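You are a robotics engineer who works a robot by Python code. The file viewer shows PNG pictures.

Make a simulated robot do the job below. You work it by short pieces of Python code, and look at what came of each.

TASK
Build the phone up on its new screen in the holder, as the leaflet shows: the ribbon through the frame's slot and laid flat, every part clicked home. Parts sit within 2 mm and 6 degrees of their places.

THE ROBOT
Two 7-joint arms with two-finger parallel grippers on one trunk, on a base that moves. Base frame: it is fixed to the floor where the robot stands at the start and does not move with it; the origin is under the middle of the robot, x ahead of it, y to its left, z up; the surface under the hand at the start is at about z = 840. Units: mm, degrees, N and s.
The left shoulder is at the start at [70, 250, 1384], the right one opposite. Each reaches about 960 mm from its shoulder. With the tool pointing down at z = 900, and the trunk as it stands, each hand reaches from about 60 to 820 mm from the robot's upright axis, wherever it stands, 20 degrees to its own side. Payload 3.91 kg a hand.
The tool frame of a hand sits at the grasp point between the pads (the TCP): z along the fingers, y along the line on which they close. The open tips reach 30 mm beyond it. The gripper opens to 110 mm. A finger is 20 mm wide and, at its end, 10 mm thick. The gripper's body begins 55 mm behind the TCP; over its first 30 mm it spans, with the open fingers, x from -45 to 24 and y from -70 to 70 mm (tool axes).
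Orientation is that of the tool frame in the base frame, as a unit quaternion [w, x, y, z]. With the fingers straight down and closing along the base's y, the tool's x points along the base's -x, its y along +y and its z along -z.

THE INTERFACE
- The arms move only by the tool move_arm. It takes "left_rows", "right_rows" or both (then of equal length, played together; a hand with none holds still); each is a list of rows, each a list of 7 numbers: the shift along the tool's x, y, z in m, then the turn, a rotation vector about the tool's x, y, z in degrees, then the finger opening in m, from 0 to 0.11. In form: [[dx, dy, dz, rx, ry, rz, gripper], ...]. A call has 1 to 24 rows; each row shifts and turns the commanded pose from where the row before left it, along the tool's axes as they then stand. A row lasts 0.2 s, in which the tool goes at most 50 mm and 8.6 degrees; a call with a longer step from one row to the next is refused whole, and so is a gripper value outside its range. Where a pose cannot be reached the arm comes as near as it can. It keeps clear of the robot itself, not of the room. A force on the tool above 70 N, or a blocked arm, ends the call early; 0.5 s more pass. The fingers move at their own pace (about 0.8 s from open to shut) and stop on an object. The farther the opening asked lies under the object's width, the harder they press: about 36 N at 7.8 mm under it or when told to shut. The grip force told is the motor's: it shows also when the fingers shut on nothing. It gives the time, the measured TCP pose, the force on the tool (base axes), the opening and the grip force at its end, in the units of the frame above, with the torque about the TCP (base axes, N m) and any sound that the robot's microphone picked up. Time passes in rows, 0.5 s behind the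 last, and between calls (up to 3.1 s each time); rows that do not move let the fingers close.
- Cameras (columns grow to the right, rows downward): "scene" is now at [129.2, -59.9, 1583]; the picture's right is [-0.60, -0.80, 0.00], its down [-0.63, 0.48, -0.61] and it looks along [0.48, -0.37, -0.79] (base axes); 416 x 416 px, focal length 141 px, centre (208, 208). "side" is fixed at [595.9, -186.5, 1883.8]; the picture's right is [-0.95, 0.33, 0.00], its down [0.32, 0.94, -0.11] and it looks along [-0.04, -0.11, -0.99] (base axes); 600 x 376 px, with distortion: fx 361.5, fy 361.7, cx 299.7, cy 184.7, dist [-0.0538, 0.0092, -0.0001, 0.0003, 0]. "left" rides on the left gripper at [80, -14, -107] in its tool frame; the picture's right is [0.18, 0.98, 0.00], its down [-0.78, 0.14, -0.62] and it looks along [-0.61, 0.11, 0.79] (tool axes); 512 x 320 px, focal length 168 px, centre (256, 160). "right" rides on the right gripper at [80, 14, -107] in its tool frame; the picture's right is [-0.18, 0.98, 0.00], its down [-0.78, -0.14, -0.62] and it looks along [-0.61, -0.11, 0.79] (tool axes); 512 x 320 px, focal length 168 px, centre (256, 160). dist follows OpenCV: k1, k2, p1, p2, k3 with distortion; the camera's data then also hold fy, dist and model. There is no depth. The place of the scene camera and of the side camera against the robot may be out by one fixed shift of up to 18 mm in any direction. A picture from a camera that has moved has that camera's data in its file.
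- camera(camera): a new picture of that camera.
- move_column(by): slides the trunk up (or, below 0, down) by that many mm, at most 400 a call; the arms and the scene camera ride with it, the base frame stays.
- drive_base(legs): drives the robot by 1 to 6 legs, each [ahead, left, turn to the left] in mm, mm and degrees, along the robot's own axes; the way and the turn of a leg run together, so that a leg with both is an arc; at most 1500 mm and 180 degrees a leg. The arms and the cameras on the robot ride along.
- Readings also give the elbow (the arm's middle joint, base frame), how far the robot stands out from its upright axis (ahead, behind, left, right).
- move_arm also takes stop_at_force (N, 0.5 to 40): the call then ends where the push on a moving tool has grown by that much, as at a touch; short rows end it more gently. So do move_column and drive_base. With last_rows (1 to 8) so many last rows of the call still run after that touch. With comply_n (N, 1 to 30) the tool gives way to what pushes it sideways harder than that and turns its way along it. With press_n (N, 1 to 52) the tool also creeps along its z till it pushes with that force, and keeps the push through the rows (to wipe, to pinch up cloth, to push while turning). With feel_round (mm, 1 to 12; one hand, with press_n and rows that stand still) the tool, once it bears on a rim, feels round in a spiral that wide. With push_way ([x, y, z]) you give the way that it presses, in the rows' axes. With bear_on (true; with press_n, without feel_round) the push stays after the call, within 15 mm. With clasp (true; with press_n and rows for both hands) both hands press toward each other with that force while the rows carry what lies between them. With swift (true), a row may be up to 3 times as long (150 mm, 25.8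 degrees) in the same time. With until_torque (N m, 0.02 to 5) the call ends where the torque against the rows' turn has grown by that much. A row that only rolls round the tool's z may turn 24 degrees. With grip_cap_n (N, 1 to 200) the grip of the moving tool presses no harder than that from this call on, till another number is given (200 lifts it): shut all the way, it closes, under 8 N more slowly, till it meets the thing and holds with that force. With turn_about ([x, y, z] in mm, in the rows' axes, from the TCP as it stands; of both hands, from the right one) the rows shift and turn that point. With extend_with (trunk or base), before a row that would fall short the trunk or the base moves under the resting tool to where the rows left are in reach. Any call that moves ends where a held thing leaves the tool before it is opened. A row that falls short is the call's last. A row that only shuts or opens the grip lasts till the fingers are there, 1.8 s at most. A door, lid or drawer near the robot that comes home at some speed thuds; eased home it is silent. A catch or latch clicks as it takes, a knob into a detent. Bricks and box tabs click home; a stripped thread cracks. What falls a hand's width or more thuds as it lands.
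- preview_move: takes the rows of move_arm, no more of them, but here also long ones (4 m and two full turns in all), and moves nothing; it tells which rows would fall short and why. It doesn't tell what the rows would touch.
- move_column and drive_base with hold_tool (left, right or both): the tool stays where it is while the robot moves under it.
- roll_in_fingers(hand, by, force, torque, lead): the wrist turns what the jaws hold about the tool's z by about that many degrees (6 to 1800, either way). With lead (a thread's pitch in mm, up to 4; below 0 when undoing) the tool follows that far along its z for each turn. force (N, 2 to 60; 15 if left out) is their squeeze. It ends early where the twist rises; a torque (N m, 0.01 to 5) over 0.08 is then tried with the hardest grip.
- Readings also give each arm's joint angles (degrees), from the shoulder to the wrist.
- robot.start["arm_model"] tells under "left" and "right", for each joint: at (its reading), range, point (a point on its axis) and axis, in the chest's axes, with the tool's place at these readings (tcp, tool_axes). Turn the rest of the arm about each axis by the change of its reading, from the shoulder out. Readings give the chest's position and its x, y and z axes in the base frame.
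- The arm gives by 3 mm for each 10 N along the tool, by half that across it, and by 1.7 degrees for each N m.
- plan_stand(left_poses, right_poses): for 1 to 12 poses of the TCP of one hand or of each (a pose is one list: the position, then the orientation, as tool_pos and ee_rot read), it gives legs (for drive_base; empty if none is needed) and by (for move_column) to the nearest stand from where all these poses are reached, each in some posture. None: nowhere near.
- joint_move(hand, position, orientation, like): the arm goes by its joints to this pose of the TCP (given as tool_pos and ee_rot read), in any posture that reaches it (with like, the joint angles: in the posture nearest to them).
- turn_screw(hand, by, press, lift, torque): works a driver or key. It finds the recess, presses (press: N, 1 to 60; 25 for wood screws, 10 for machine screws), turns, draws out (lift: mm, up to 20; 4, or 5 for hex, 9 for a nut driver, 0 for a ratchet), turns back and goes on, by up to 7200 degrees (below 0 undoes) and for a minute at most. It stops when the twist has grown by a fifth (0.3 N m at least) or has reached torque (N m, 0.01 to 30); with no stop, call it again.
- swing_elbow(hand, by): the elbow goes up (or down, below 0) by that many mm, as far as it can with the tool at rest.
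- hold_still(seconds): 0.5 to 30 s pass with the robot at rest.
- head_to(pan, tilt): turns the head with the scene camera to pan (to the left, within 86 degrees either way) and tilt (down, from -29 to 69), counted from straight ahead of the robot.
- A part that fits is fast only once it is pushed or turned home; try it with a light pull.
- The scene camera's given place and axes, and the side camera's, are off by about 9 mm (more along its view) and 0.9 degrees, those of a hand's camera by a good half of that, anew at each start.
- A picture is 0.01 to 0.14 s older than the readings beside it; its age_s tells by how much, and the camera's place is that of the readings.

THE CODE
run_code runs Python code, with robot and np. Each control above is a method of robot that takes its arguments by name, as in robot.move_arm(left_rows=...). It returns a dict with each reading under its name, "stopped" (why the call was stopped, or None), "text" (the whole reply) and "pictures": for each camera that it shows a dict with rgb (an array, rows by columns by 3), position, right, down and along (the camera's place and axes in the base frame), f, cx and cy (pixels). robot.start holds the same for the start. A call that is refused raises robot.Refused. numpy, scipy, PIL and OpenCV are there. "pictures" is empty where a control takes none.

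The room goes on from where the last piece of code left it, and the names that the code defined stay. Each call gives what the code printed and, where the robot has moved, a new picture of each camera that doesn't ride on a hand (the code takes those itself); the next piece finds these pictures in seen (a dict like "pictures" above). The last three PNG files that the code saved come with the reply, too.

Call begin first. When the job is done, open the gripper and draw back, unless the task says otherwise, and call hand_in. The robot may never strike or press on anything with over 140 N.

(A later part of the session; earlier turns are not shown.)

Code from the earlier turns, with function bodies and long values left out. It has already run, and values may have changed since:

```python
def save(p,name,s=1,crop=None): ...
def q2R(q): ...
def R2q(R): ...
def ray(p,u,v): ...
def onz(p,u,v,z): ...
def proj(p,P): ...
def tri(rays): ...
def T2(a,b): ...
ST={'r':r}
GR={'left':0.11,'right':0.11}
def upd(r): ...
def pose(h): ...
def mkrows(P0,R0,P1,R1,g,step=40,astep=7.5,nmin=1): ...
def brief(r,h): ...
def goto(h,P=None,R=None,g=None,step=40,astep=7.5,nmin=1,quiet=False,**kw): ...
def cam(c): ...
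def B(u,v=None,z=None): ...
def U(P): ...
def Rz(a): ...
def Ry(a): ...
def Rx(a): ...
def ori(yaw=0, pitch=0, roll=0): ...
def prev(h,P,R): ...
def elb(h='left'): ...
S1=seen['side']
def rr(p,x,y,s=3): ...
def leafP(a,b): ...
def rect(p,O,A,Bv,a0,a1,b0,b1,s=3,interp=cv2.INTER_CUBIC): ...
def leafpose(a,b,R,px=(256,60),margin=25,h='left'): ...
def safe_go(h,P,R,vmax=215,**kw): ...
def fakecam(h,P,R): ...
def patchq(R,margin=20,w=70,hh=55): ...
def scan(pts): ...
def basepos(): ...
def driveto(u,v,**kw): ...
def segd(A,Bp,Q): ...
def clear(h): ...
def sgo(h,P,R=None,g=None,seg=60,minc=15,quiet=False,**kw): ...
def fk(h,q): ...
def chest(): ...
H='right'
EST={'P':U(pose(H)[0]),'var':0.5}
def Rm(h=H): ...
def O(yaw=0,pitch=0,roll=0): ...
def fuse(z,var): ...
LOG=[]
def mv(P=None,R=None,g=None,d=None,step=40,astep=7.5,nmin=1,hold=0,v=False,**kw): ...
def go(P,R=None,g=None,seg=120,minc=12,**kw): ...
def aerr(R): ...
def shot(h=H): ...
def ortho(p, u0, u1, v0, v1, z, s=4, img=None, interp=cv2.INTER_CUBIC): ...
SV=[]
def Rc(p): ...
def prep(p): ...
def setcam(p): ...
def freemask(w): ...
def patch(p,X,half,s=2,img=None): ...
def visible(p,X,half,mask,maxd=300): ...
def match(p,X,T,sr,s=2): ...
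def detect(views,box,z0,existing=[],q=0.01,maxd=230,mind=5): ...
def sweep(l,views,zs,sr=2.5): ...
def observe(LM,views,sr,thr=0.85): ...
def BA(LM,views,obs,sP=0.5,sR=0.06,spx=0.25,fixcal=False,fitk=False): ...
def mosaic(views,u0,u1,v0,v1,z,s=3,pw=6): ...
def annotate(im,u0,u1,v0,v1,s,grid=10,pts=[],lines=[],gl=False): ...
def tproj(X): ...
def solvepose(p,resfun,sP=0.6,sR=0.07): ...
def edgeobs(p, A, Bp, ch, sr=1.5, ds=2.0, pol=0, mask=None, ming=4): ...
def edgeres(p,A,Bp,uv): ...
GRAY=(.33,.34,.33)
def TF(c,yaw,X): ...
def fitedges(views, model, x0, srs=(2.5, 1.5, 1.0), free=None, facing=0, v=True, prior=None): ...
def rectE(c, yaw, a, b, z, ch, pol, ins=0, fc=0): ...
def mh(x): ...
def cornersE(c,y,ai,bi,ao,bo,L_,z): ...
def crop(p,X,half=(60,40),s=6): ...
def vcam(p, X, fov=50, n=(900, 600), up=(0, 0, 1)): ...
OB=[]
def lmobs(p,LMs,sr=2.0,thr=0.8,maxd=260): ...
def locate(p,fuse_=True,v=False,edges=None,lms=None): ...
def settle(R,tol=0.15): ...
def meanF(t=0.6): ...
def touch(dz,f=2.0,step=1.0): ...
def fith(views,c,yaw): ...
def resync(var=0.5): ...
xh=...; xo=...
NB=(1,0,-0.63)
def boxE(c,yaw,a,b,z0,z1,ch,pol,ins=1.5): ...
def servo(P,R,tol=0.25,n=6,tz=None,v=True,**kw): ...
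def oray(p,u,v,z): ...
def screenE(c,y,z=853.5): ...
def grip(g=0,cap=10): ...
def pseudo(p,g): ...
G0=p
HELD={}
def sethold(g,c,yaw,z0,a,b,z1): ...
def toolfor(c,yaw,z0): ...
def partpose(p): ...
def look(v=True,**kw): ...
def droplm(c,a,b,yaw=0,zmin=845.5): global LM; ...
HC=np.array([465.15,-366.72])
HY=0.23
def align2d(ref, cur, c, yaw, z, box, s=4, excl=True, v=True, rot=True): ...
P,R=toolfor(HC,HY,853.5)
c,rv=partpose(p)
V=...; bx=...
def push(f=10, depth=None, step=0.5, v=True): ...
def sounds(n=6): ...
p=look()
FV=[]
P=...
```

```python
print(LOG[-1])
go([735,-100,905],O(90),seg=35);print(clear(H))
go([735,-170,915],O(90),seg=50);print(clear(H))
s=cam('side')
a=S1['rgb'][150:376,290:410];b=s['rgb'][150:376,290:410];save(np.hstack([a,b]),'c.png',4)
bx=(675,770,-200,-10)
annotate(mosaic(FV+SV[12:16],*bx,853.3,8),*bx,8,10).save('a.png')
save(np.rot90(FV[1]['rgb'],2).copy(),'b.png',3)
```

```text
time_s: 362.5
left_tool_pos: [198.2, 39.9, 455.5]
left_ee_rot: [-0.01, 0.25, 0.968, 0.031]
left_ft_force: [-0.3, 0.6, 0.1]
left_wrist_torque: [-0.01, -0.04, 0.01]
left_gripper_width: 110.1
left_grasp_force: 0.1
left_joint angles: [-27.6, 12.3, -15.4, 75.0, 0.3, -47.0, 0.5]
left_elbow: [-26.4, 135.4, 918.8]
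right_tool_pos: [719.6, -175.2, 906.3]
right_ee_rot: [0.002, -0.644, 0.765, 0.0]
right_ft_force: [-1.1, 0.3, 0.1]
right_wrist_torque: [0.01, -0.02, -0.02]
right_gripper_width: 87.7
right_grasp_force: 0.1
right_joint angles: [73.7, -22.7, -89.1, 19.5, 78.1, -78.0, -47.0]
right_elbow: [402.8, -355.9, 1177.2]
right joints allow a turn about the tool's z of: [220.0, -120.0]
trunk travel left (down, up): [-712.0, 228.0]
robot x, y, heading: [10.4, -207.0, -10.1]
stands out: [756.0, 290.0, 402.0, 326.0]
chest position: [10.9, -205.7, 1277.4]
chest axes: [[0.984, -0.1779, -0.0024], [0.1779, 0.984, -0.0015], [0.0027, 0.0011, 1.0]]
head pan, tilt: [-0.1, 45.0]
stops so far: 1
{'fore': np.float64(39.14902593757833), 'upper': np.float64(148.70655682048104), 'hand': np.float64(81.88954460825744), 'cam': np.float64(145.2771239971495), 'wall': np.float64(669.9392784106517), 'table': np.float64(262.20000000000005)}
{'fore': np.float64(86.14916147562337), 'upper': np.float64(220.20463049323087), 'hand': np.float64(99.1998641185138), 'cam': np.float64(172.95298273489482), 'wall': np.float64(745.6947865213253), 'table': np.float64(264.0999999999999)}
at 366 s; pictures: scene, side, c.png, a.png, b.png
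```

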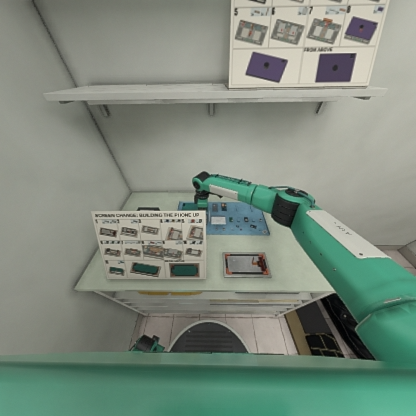

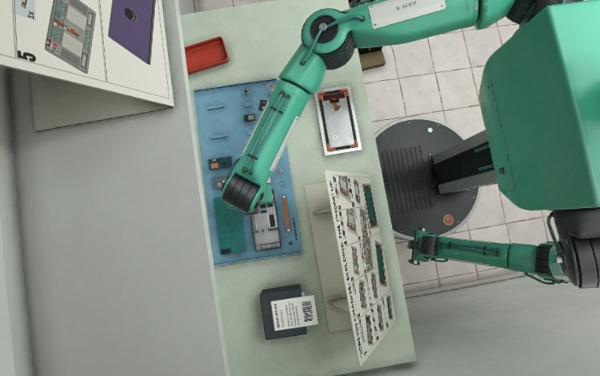

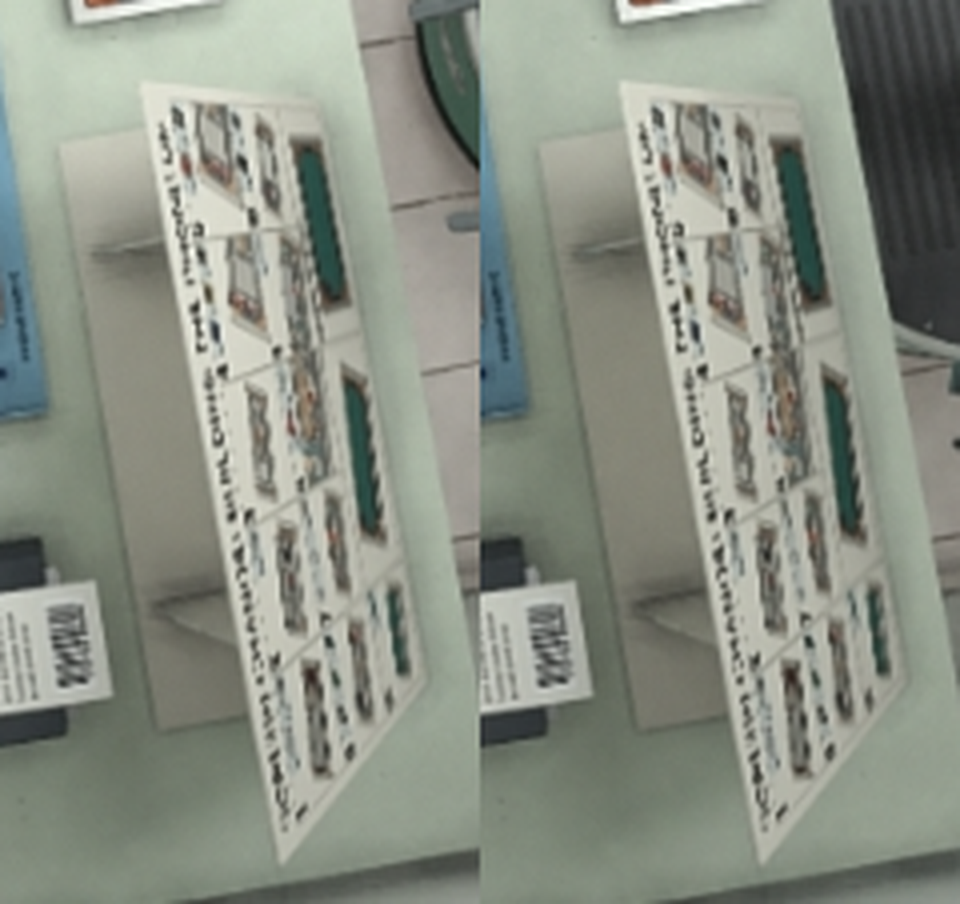

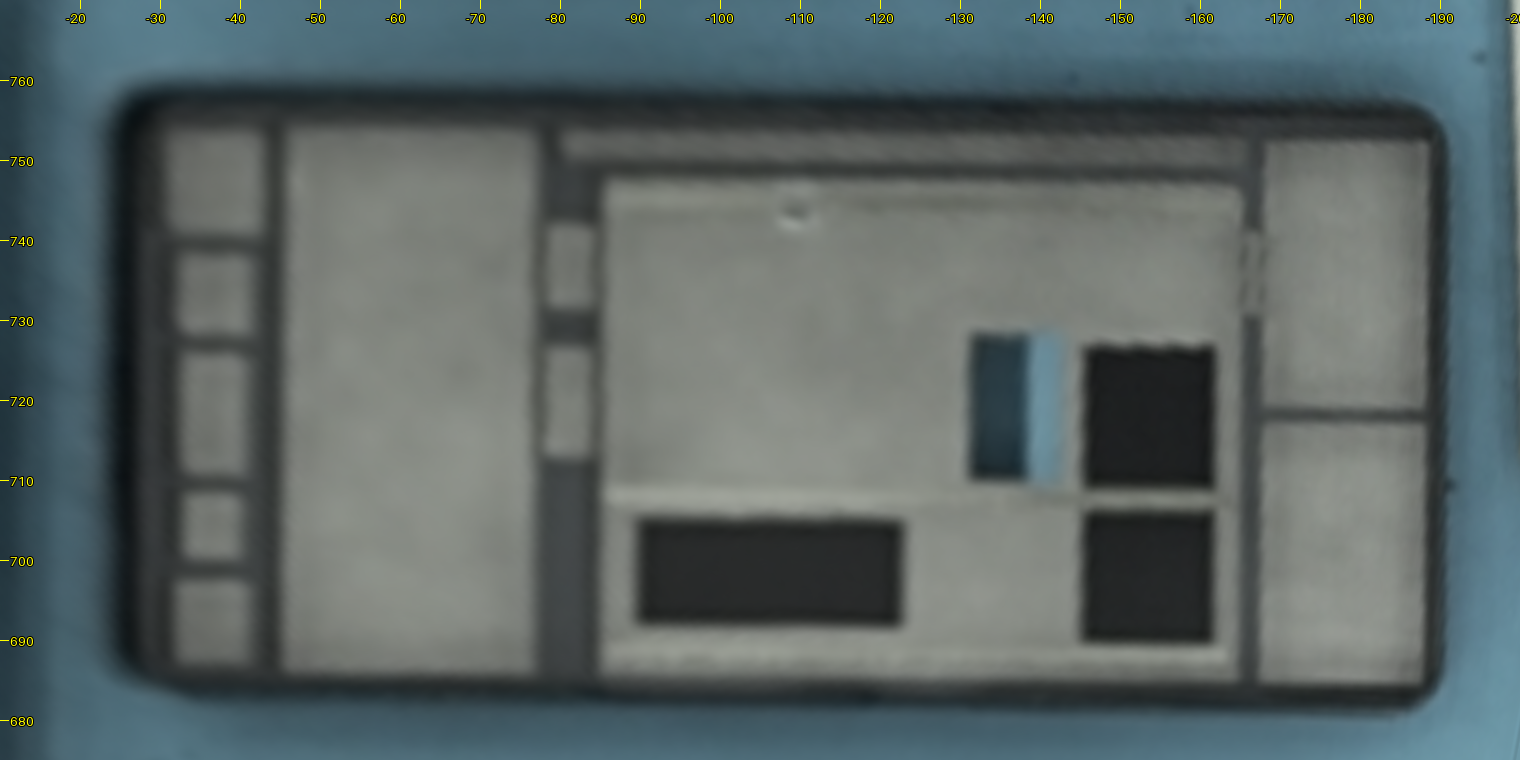

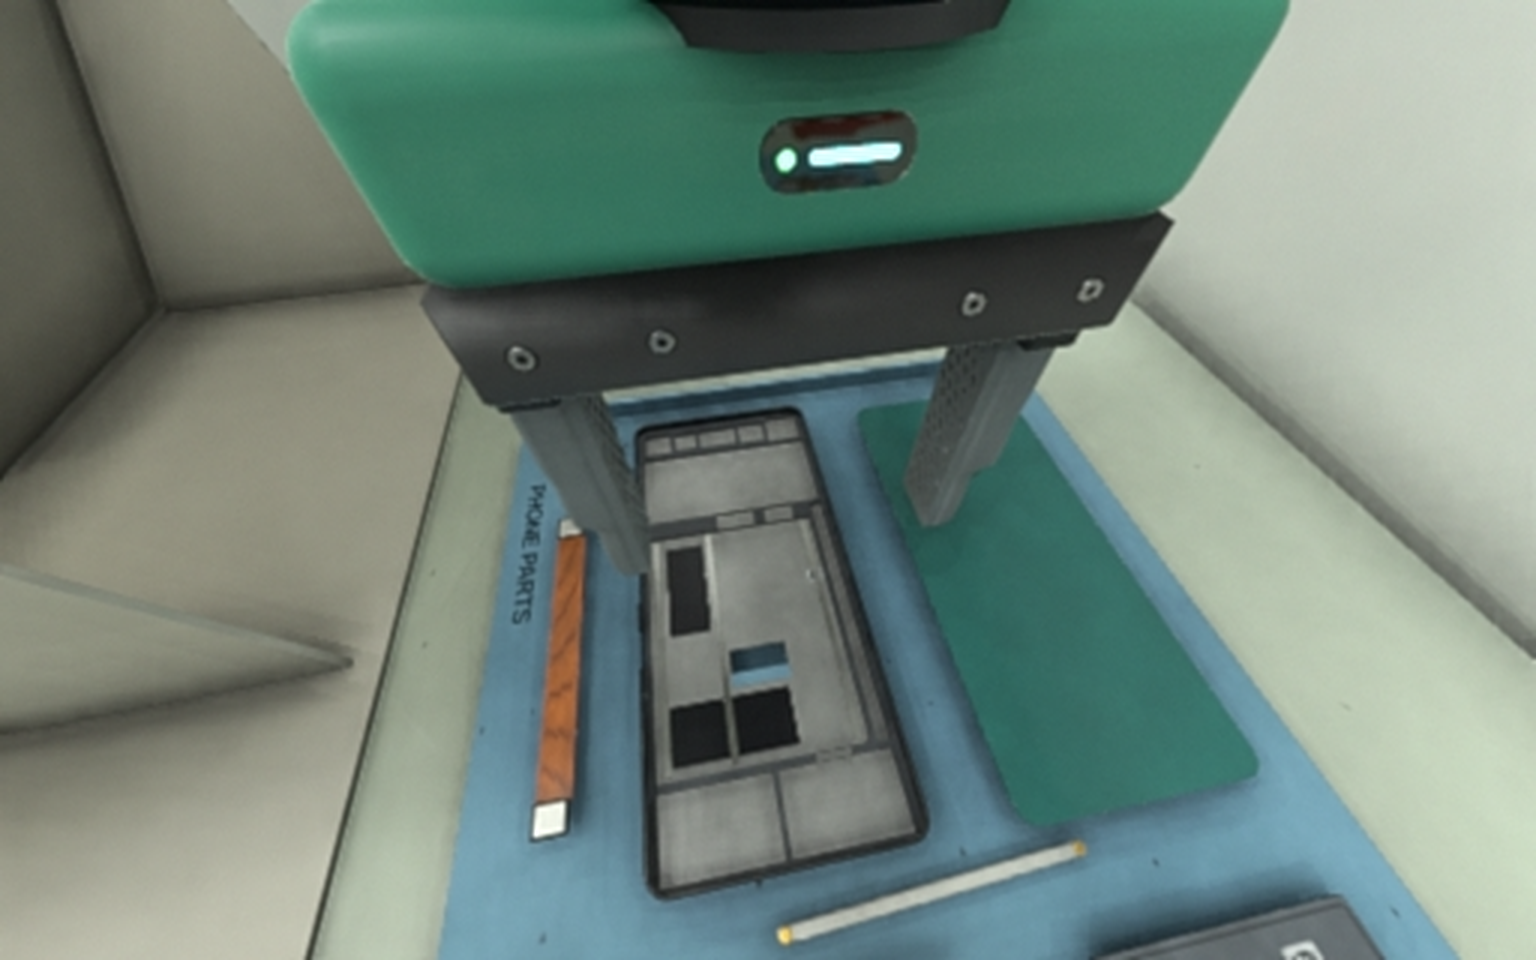

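```python
FA=FV+SV[11:17]
xf=fitedges(FA,lambda x:boxE(x[:2],x[2],x[3],x[4],x[5],x[6],GRAY,-1,8),[719.9,-108.4,-.55,74.3,163.3,851,857],srs=(2.5,1.5,1.2))
xin=fitedges(FA,lambda x:rectE(x[:2],x[2],x[3],x[4],x[5],NB,-1,1.5,-1)+rectE(x[:2],x[2],x[3],x[4],x[5]-1,NB,-1,1.5,1),[719.05,-137.1,-.55,18.7,11.7,852.6],free=[0,1,3,4],srs=(1.5,1.2))
for c,a,b in [((698.7,-106.2),13.3,33.2),((718,-153.6),18,16.6),((697.9,-153.5),17,16.6)]:
    fitedges(FA,lambda x:rectE(x[:2],x[2],x[3],x[4],x[5],GRAY,-1,1.5,0),[*c,-.55,a,b,852.7],srs=(1.5,1.2))
im,vc=vcam(OB[1],[700,-160,853],110,(1100,500));im2,vc=vcam(FV[0],[720,-150,853],110,(1100,700));save(np.vstack([im,im2]),'a.png')
```

```text
fit [ 719.5  -109.23   -0.55   74.81  163.21  850.82  857.82] med px 0.037 n [421, 117, 49, 87, 0, 0, 292, 139]
fit [ 719.17 -136.57   -0.55   18.65   11.93  852.6 ] med px 0.105 n [0, 7, 20, 42, 24, 40, 8, 7]
fit [ 698.61 -105.96   -0.52   13.67   33.5   852.64] med px 0.051 n [90, 30, 81, 30]
fit [ 717.87 -153.58   -0.54   17.78   16.57  852.9 ] med px 0.066 n [42, 49, 36, 49]
fit [ 697.83 -153.39   -0.56   16.76   16.61  852.97] med px 0.049 n [36, 36, 30, 36]
at 366 s; pictures: a.png
```

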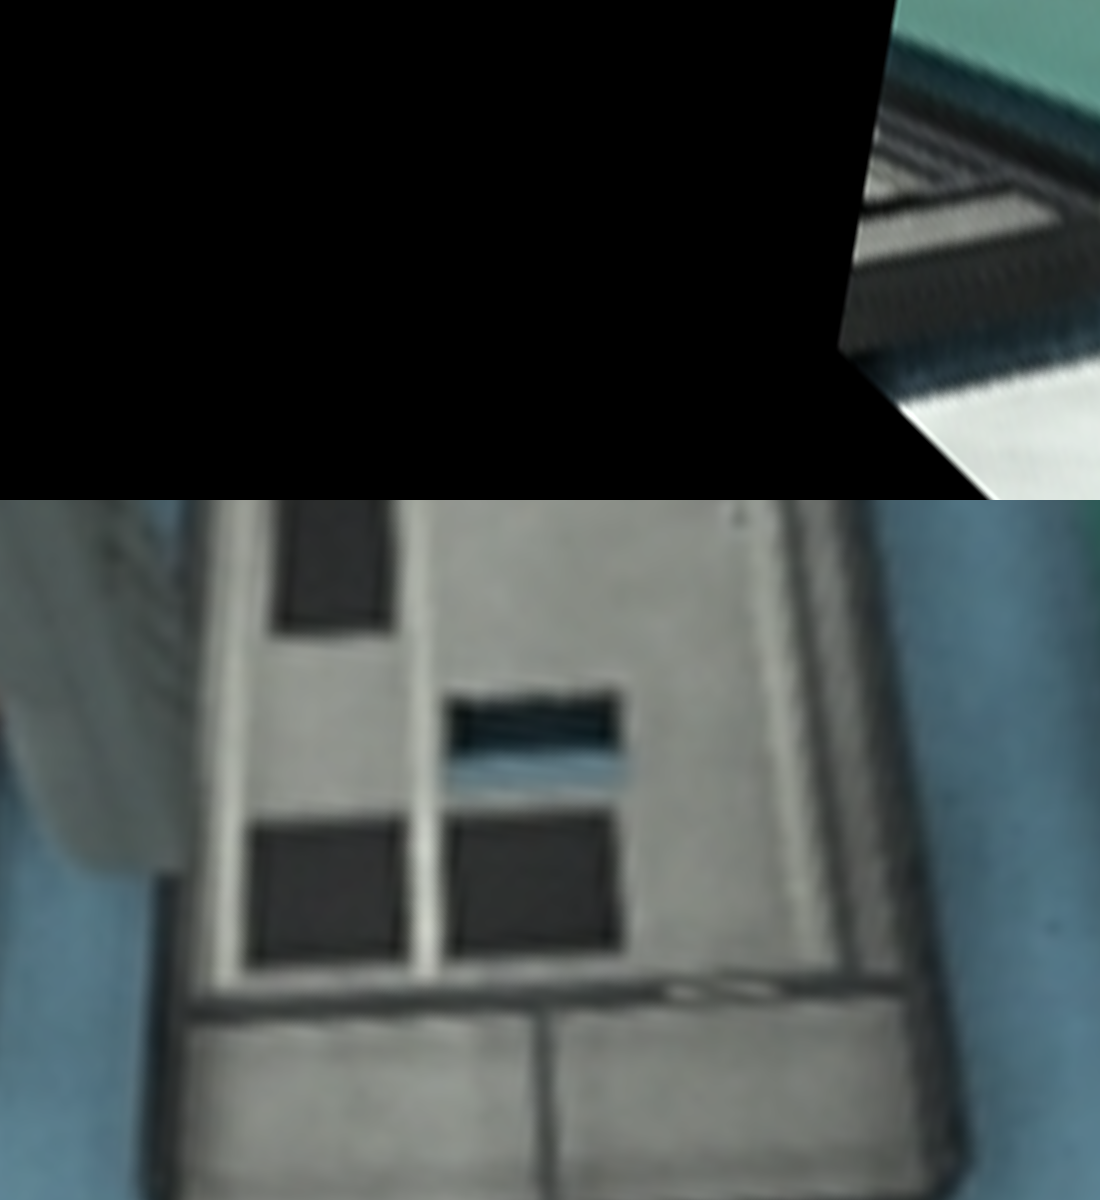

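```python
Rg=O(90+xf[2])
go([719.5,-109.2,897],Rg,g=85,seg=25,minc=20);print(clear(H))
p=servo([719.5,-109.2,892],Rg,.5,2,edges=[])
go([719.5,-109.2,882.6],Rg,step=4,minc=15);p=servo([719.5,-109.2,882.6],Rg,.35,4,edges=[]);print(clear(H))
G0=p
r=grip(0,14)
mv(d=[0,0,14],step=4,hold=1,v=True)
droplm(xf[:2],75,164)
p=look(edges=[])
c,y=align2d(G0,pseudo(p,G0),xf[:2],xf[2],852.8,(-33,33,-78,20))
bx=(670,770,-200,-60)
save(np.hstack([np.array(annotate(ortho(a,*bx,853,5),*bx,5,10)) for a in(G0,pseudo(p,G0))]),'a.png')
```

```text
{'fore': np.float64(39.1326911524403), 'upper': np.float64(165.73393438705534), 'hand': np.float64(65.1339022022452), 'cam': np.float64(134.49875011173137), 'wall': np.float64(689.7107267107912), 'table': np.float64(253.9000000000001)}
servo n 1 err [ 0.04 -0.3   0.03] ang [0.   0.   0.02] sd [0.08 0.07 0.16]
servo n 4 err [-0.48  0.17 -0.54] ang [0.   0.   0.02] sd [0.07 0.06 0.14]
{'fore': np.float64(36.379133064333274), 'upper': np.float64(161.7300808784337), 'hand': np.float64(62.564332233301144), 'cam': np.float64(131.99696835621674), 'wall': np.float64(685.4356761436757), 'table': np.float64(251.0999999999999)}
P [ 719.08 -109.12  882.12] F [-0.03  0.71  1.  ] w 74.6 gf 14.6
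P [ 718.99 -109.07  896.11] F [-0.46 -0.29  0.6 ] w 74.6 gf 14.3
loc [ 719.4  -108.62  896.12] d [-0.3   0.3   0.01  0.    0.01 -0.02] sd [0.11 0.1  0.2 ] lm 12 edges 0 med 0.4
align shift [-1.2  -0.04  0.02] rms 9.4 n 26137
at 376 s; pictures: scene, side, a.png
```

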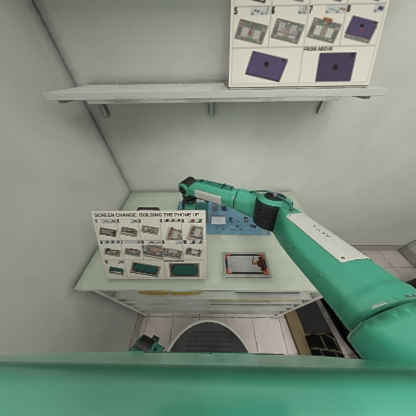

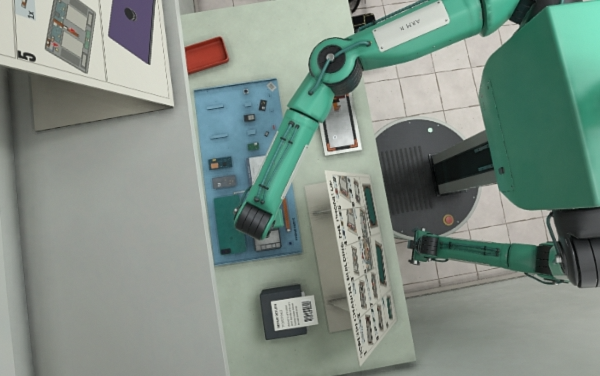

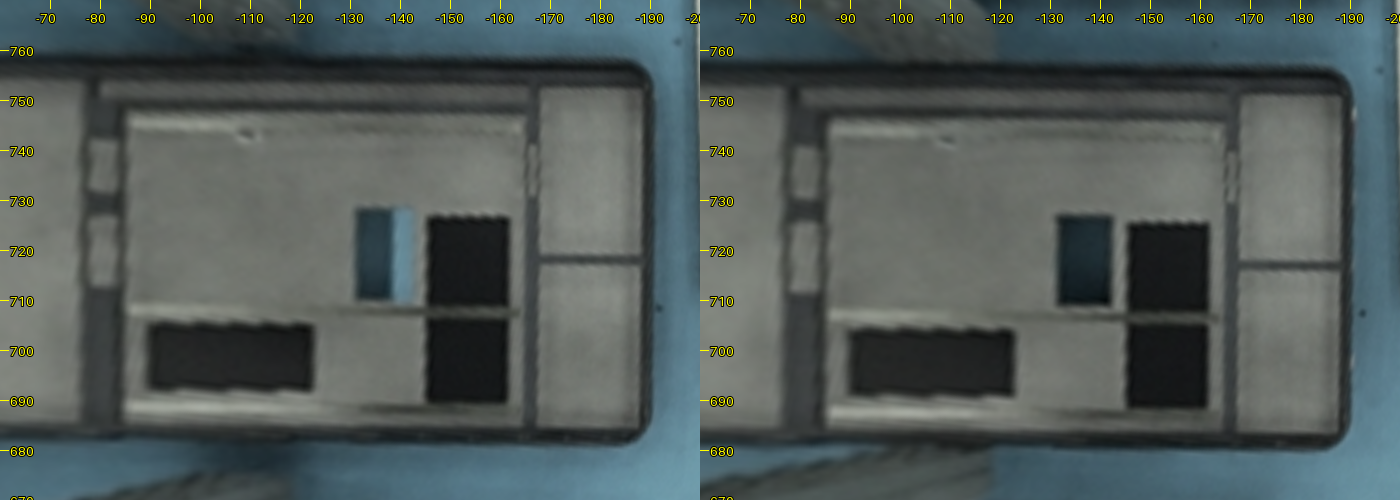

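```python
sethold(G0,c,y,851.4,75,163.4,858)
GY=0.72
TIP,e=tri([oray(V[0],478.5,-341,854.5),oray(V[1],467.4,-380,854.5)]);print(TIP,e)
go(EST['P']+[10,-50,25],seg=30);go([720,-340,965],step=25)
SL=np.array([-0.07,-27.35])
cc=TIP[:2]-SL
P,R=toolfor(cc,HY,935);go(P,R,step=25)
P,R=toolfor(cc,HY,922);mv(P,R,step=10,hold=1);p=servo(P,R,.6,2);print(partpose(p))
save(np.rot90(p['rgb'],2).copy(),'b.png',3)
bx=(420,510,-450,-340)
annotate(ortho(p,*bx,923.3,8),*bx,8,10).save('a.png')
save(cam('scene'),'c.png',8,(210,190,290,290))
```

```text
[ 465.18 -388.22  912.77] [0.06571865221216858, 0.06571865221207313]
servo n 0 err [ 0.55 -0.57  0.16] ang [0.14 0.09 0.28] sd [0.16 0.12 0.35]
(array([ 465.75, -361.44,  922.16]), array([0.01, 0.07, 0.45]))
at 386 s; pictures: scene, side, b.png, a.png, c.png
```

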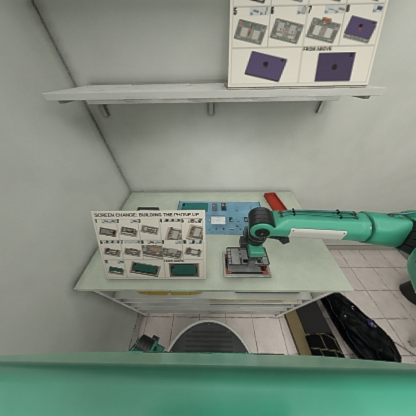

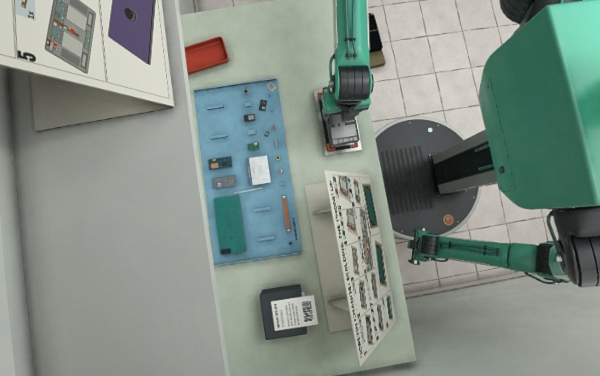

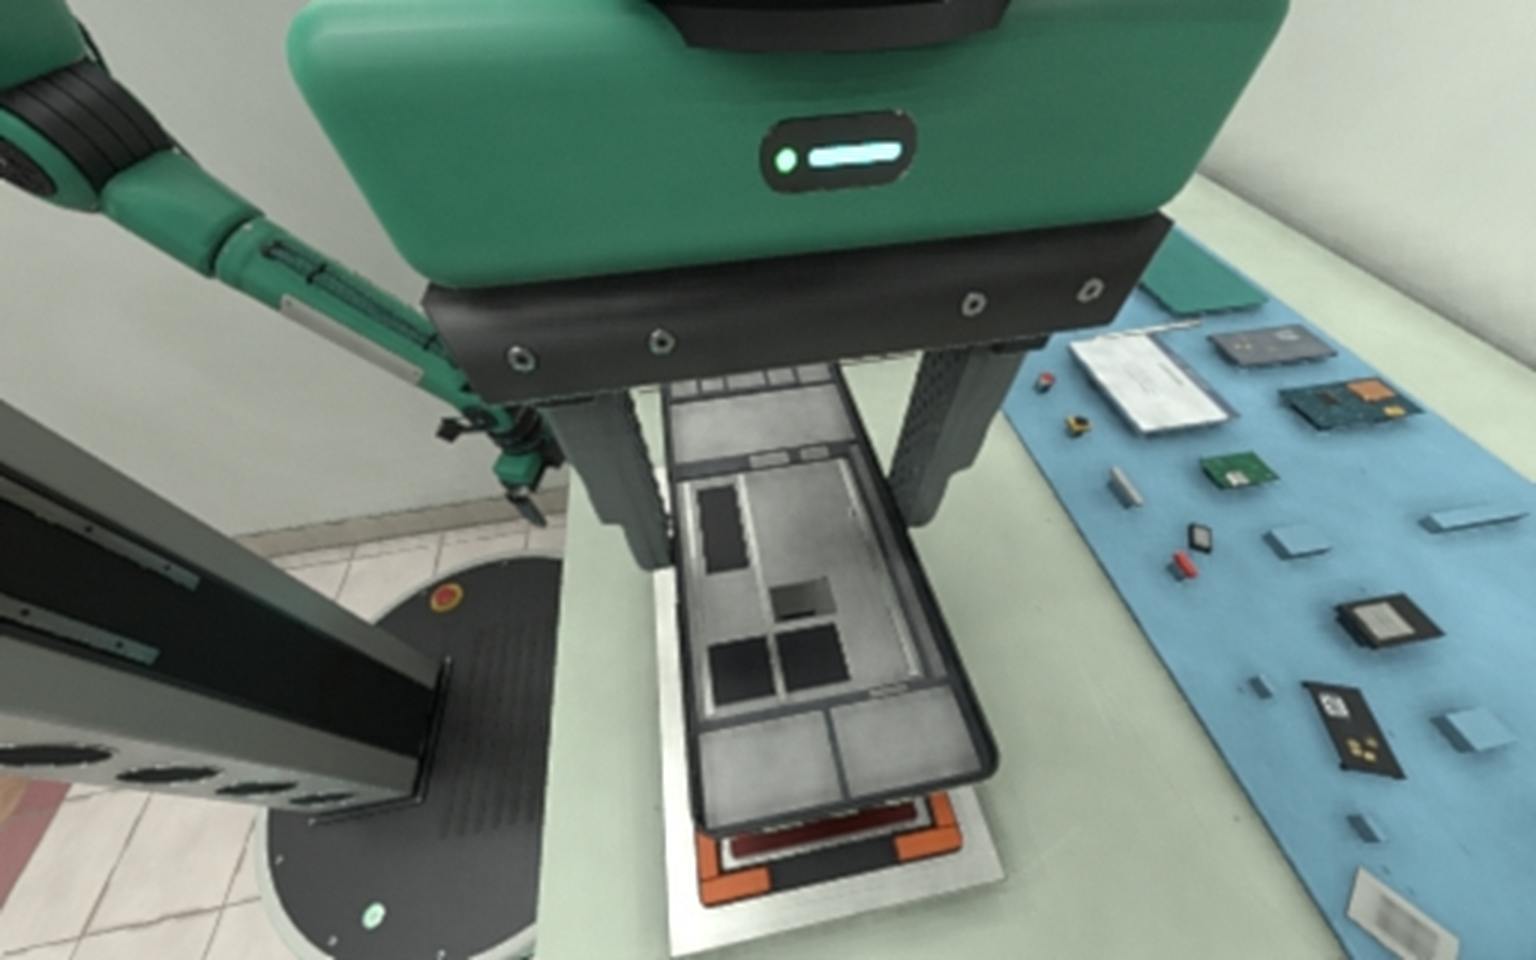

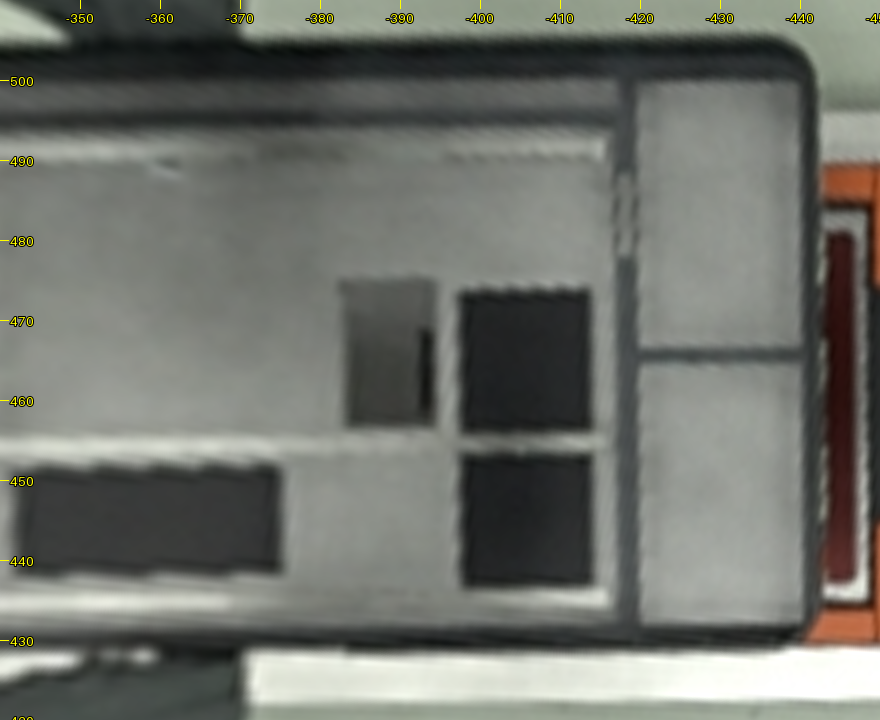

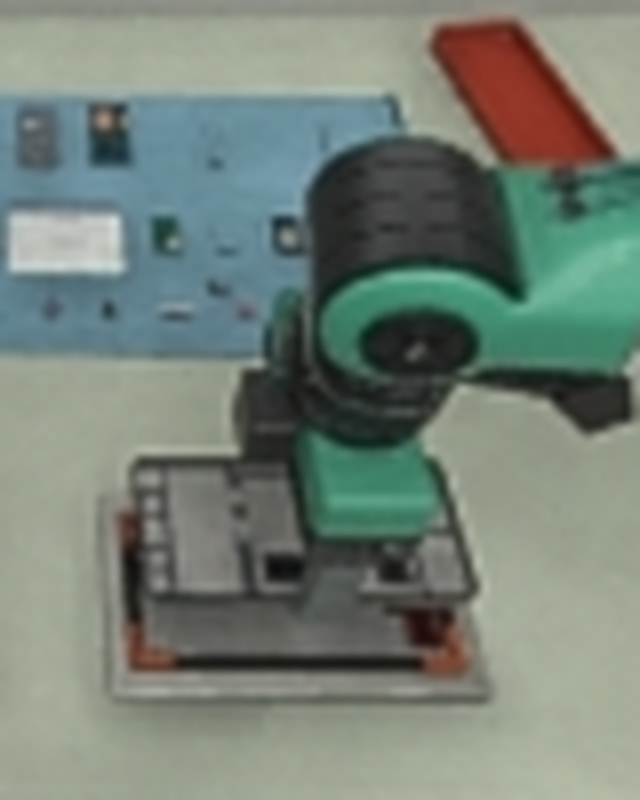

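```python
ims=[]
for z in(914,900,880,862):
    k=np.clip((912-z)/50,0,1);c_=cc*(1-k)+HC*k
    P,R=toolfor(c_,HY,z);r=mv(P,R,step=3,stop_at_force=3);p=look(False);print(partpose(p),r['stopped'])
    ims.append(np.array(annotate(ortho(p,430,500,-455,-345,z+1.3,6),430,500,-455,-345,6,10)))
    if r['stopped']: break
while len(ims)<4: ims.append(ims[-1])
save(np.vstack([np.hstack(ims[:2]),np.hstack(ims[2:])]),'a.png')
print(align2d(G0,pseudo(p,G0),xf[:2],xf[2],852.8,(-33,33,-78,-38)))
```

```text
(array([ 465.68, -360.97,  914.16]), array([ 0.06, -0.32, -0.09])) None
(array([ 465.11, -362.46,  901.12]), array([0.08, 0.11, 0.26])) None
(array([ 464.63, -364.71,  879.54]), array([-0.23,  0.18,  0.29])) None
(array([ 465.73, -366.69,  862.67]), array([-0.4 , -0.31,  0.32])) None
align shift [-0.76  0.02 -0.38] rms 16.4 n 10773
(array([ 718.74, -109.21]), np.float64(-0.9325238970724248))
at 392 s; pictures: scene, side, a.png
```

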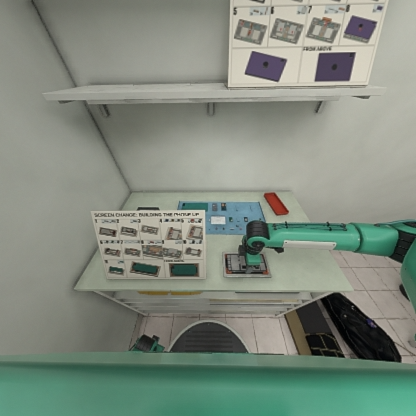

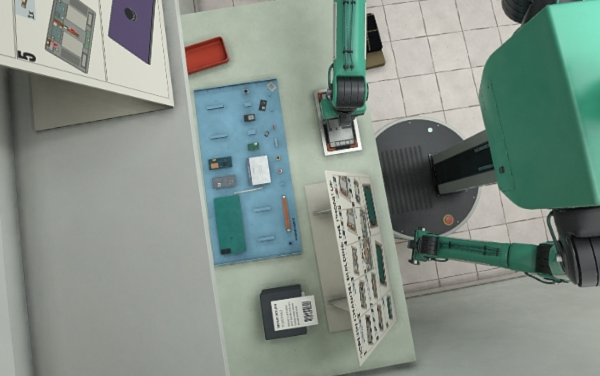

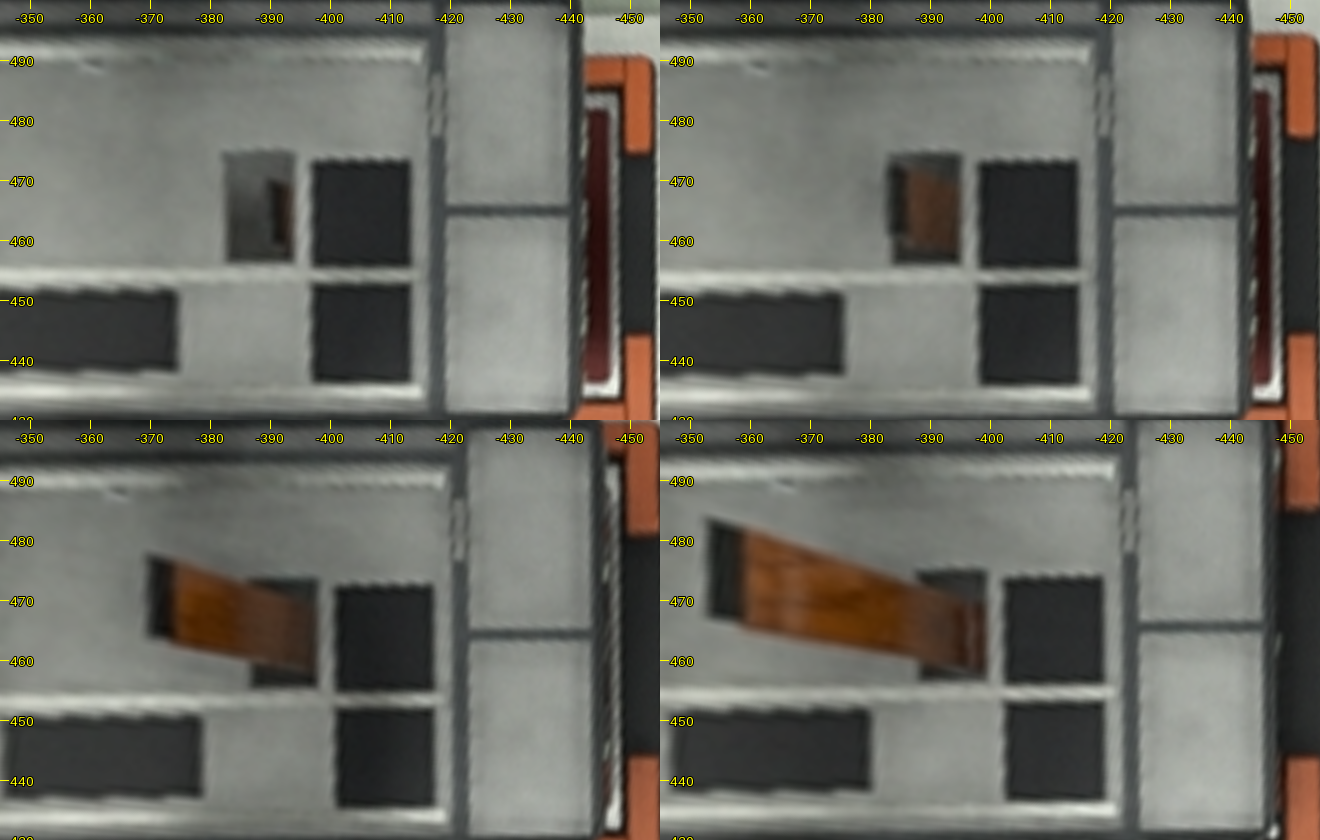

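```python
P,R=toolfor(HC,HY,858.5);mv(P,R,step=2,hold=1);p=servo(P,R,.2,8,tz=.6);print(partpose(p))
r=mv(d=[0,0,-6],step=.5,stop_at_force=3,v=True);p=look();print(partpose(p));print(meanF())
bx=(410,520,-470,-290)
annotate(ortho(p,*bx,857,7),*bx,7,10).save('a.png')
```

```text
servo n 2 err [-0.11  0.04  0.11] ang [ 0.16 -0.07  0.03] sd [0.08 0.05 0.19]
(array([ 465.06, -366.6 ,  858.61]), array([ 0.16, -0.05,  0.32]))
P [ 465.62 -366.56  889.2 ] F [ 0.27 -0.36  0.4 ] w 74.6 gf 13.9 stopped in row 3 (right hand): the force on the tool changed by as much as was asked; the commanded pose now lies on the row's line, as far along as the tool got
loc [ 465.49 -366.34  889.09] d [-0.12  0.24  0.51  0.   -0.01  0.07] sd [0.08 0.05 0.18] lm 5 edges 7 med 0.31
(array([ 464.78, -366.54,  858.44]), array([ 0.11, -0.02,  0.3 ]))
[-0.2  -0.97 -0.18]
at 396 s; pictures: scene, side, a.png
```

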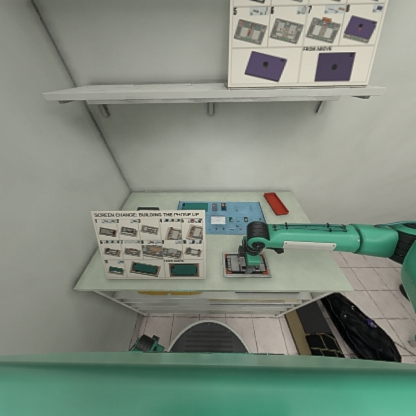

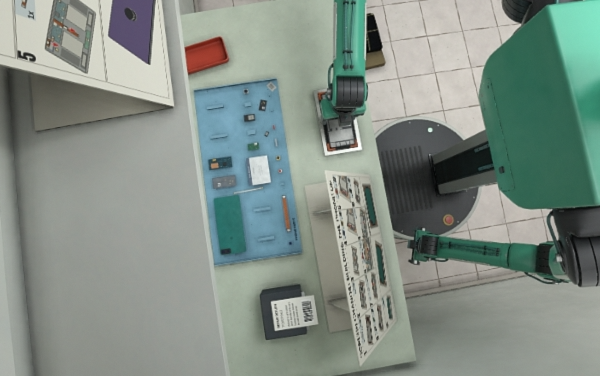

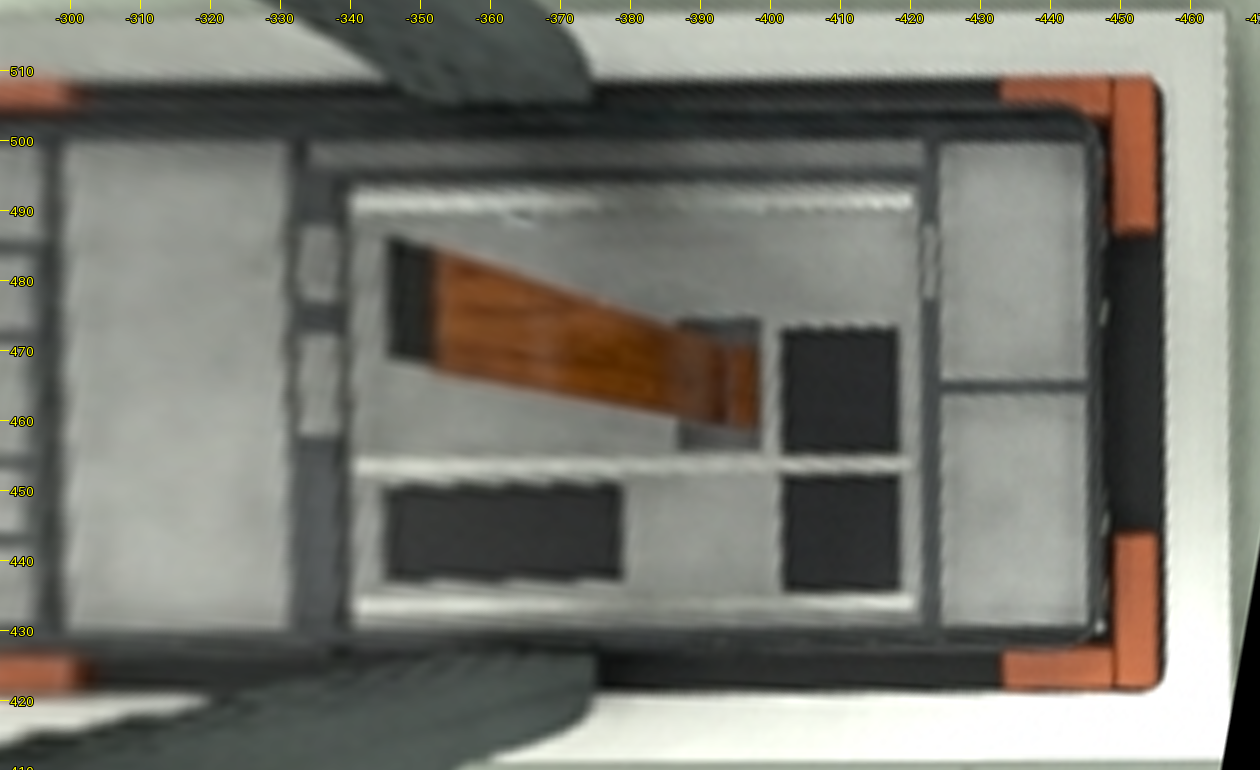

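```python
def ft(n=4):
    F=[];T=[]
    r=upd(robot.move_arm(right_rows=[[0,0,0,0,0,0,GR[H]]]*n));LOG.append(r['text'])
    return U(r['right_mean force']),U(r['right_wrist_torque'])
for i in range(5):
    mv(d=[0,0,-0.7],v=False);F,T=ft();p=look(False);c_,rv=partpose(p);print(c_,rv,'F',F,'T',T)
    if F[2]>4: break
print(align2d(G0,pseudo(p,G0),xf[:2],xf[2],852.8,(-33,-10,-78,20)),align2d(G0,pseudo(p,G0),xf[:2],xf[2],852.8,(-33,33,28,68)))
annotate(ortho(p,*bx,857,7),*bx,7,10).save('a.png')
```

```text
[ 464.69 -366.69  857.75] [ 0.19 -0.06  0.31] F [ 0.26 -0.35  0.9 ] T [ 0.11 -0.01  0.01]
[ 464.75 -366.95  856.64] [ 0.1  -0.02  0.27] F [ 0.51 -0.58  0.95] T [-0.03 -0.04 -0.04]
[ 464.73 -366.95  856.53] [ 0.07 -0.04  0.28] F [ 0.54 -2.31  0.13] T [-0.07  0.01 -0.05]
P [ 465.45 -366.78  886.45] F [ 0.24 -2.4   2.7 ] w 74.6 gf 13.8 heard: snap
[ 465.1  -366.93  855.89] [-0.04  0.    0.31] F [-0.04 -2.43  1.6 ] T [-0.13 -0.   -0.02]
[ 465.09 -366.94  855.84] [-0.06 -0.    0.31] F [ 0.35 -2.77  1.69] T [-0.18 -0.01 -0.02]
align shift [-1.1   0.06  0.25] rms 12.5 n 9259
align shift [-1.48 -0.12  0.21] rms 5.2 n 9906
(array([ 718.4 , -109.18]), np.float64(-0.2965977018135831)) (array([ 718.02, -109.36]), np.float64(-0.34339869702046527))
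at 402 s; pictures: scene, side, a.png
```

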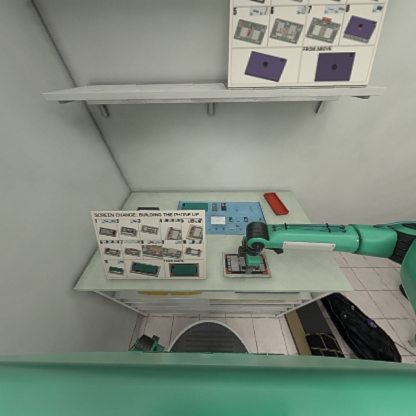

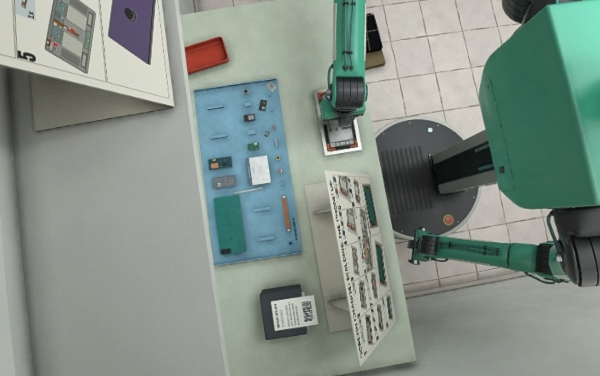

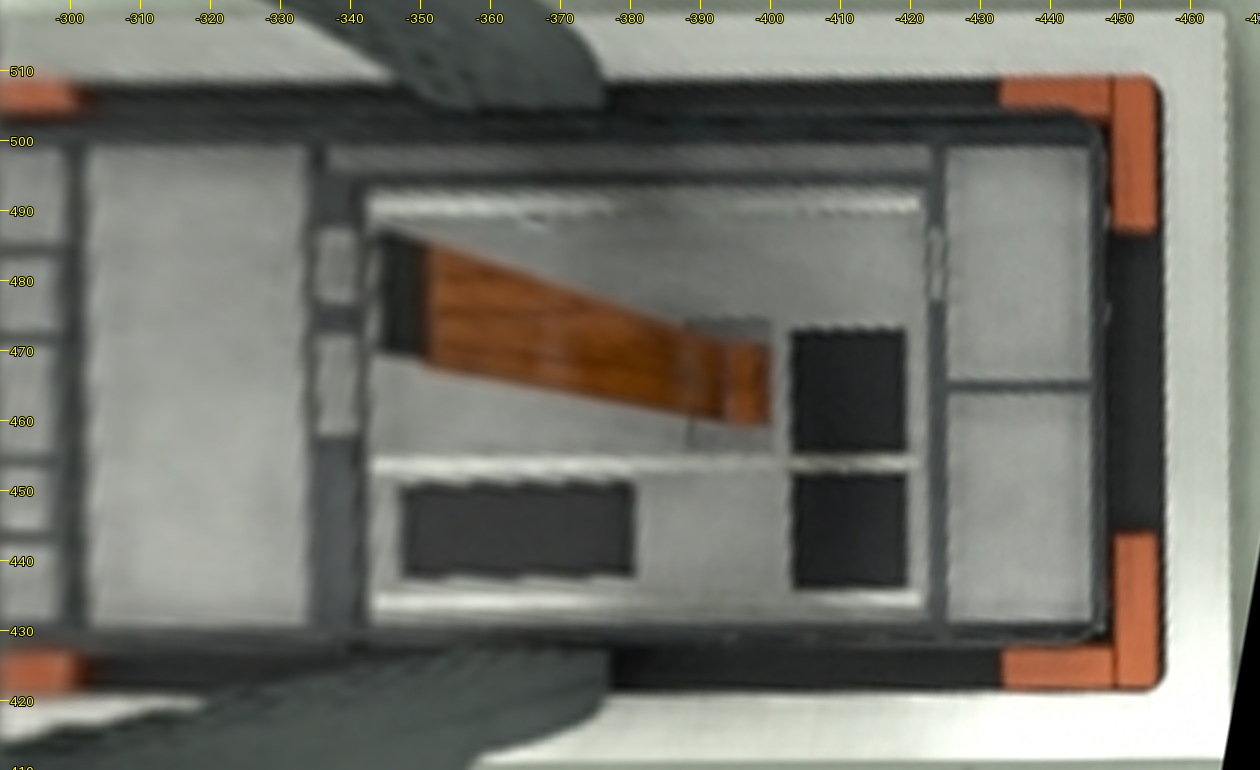

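```python
for i in range(4):
    r=upd(robot.move_arm(right_rows=[[0,0,0.0007,0,0,0,0]]));LOG.append(r['text']);F,T=ft();p=look(False);c_,rv=partpose(p);print(c_,rv,'F',F,'T',T)
    if F[2]>7: break
sounds(8)
r=upd(robot.move_arm(right_rows=[[0,0,-0.0015,0,0,0,0]]));resync()
mv(g=84,hold=2,v=True);HELD.clear();p=look()
PV=[p]
mv(d=[0,0,20],g=100,step=5)
for P,o in [([465,-330,925],O(90)),([470,-280,915],O(90))]:
    go(P,o,hold=1);PV.append(look())
bx=(410,520,-470,-265)
annotate(mosaic(PV,*bx,855.5,7),*bx,7,10).save('a.png')
```

```text
[ 465.06 -366.95  855.65] [0.06 0.02 0.32] F [-0.16 -0.89  4.1 ] T [-0.11 -0.02 -0.06]
[ 465.04 -366.94  855.65] [0.06 0.02 0.3 ] F [ 0.5  -0.55  4.79] T [-0.15  0.01 -0.03]
[ 465.01 -366.93  855.58] [0.07 0.02 0.31] F [ 0.61 -1.03  7.3 ] T [-0.11  0.05 -0.01]
P [ 464.41 -367.11  885.8 ] F [-0.85 -0.36  0.3 ] w 84.8 gf 0.1
loc [ 465.32 -366.02  886.36] d [ 0.59  0.62  0.73 -0.02 -0.01  0.06] sd [0.06 0.04 0.13] lm 4 edges 12 med 0.23
loc [ 465.16 -331.67  924.04] d [-0.13 -0.81 -0.21 -0.    0.    0.  ] sd [0.11 0.25 0.19] lm 0 edges 9 med 0.13
loc [ 470.   -279.39  913.89] d [-0.02  0.3  -0.71  0.03 -0.   -0.  ] sd [0.1  0.14 0.17] lm 1 edges 7 med 0.17
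at 412 s; pictures: scene, side, a.png
```

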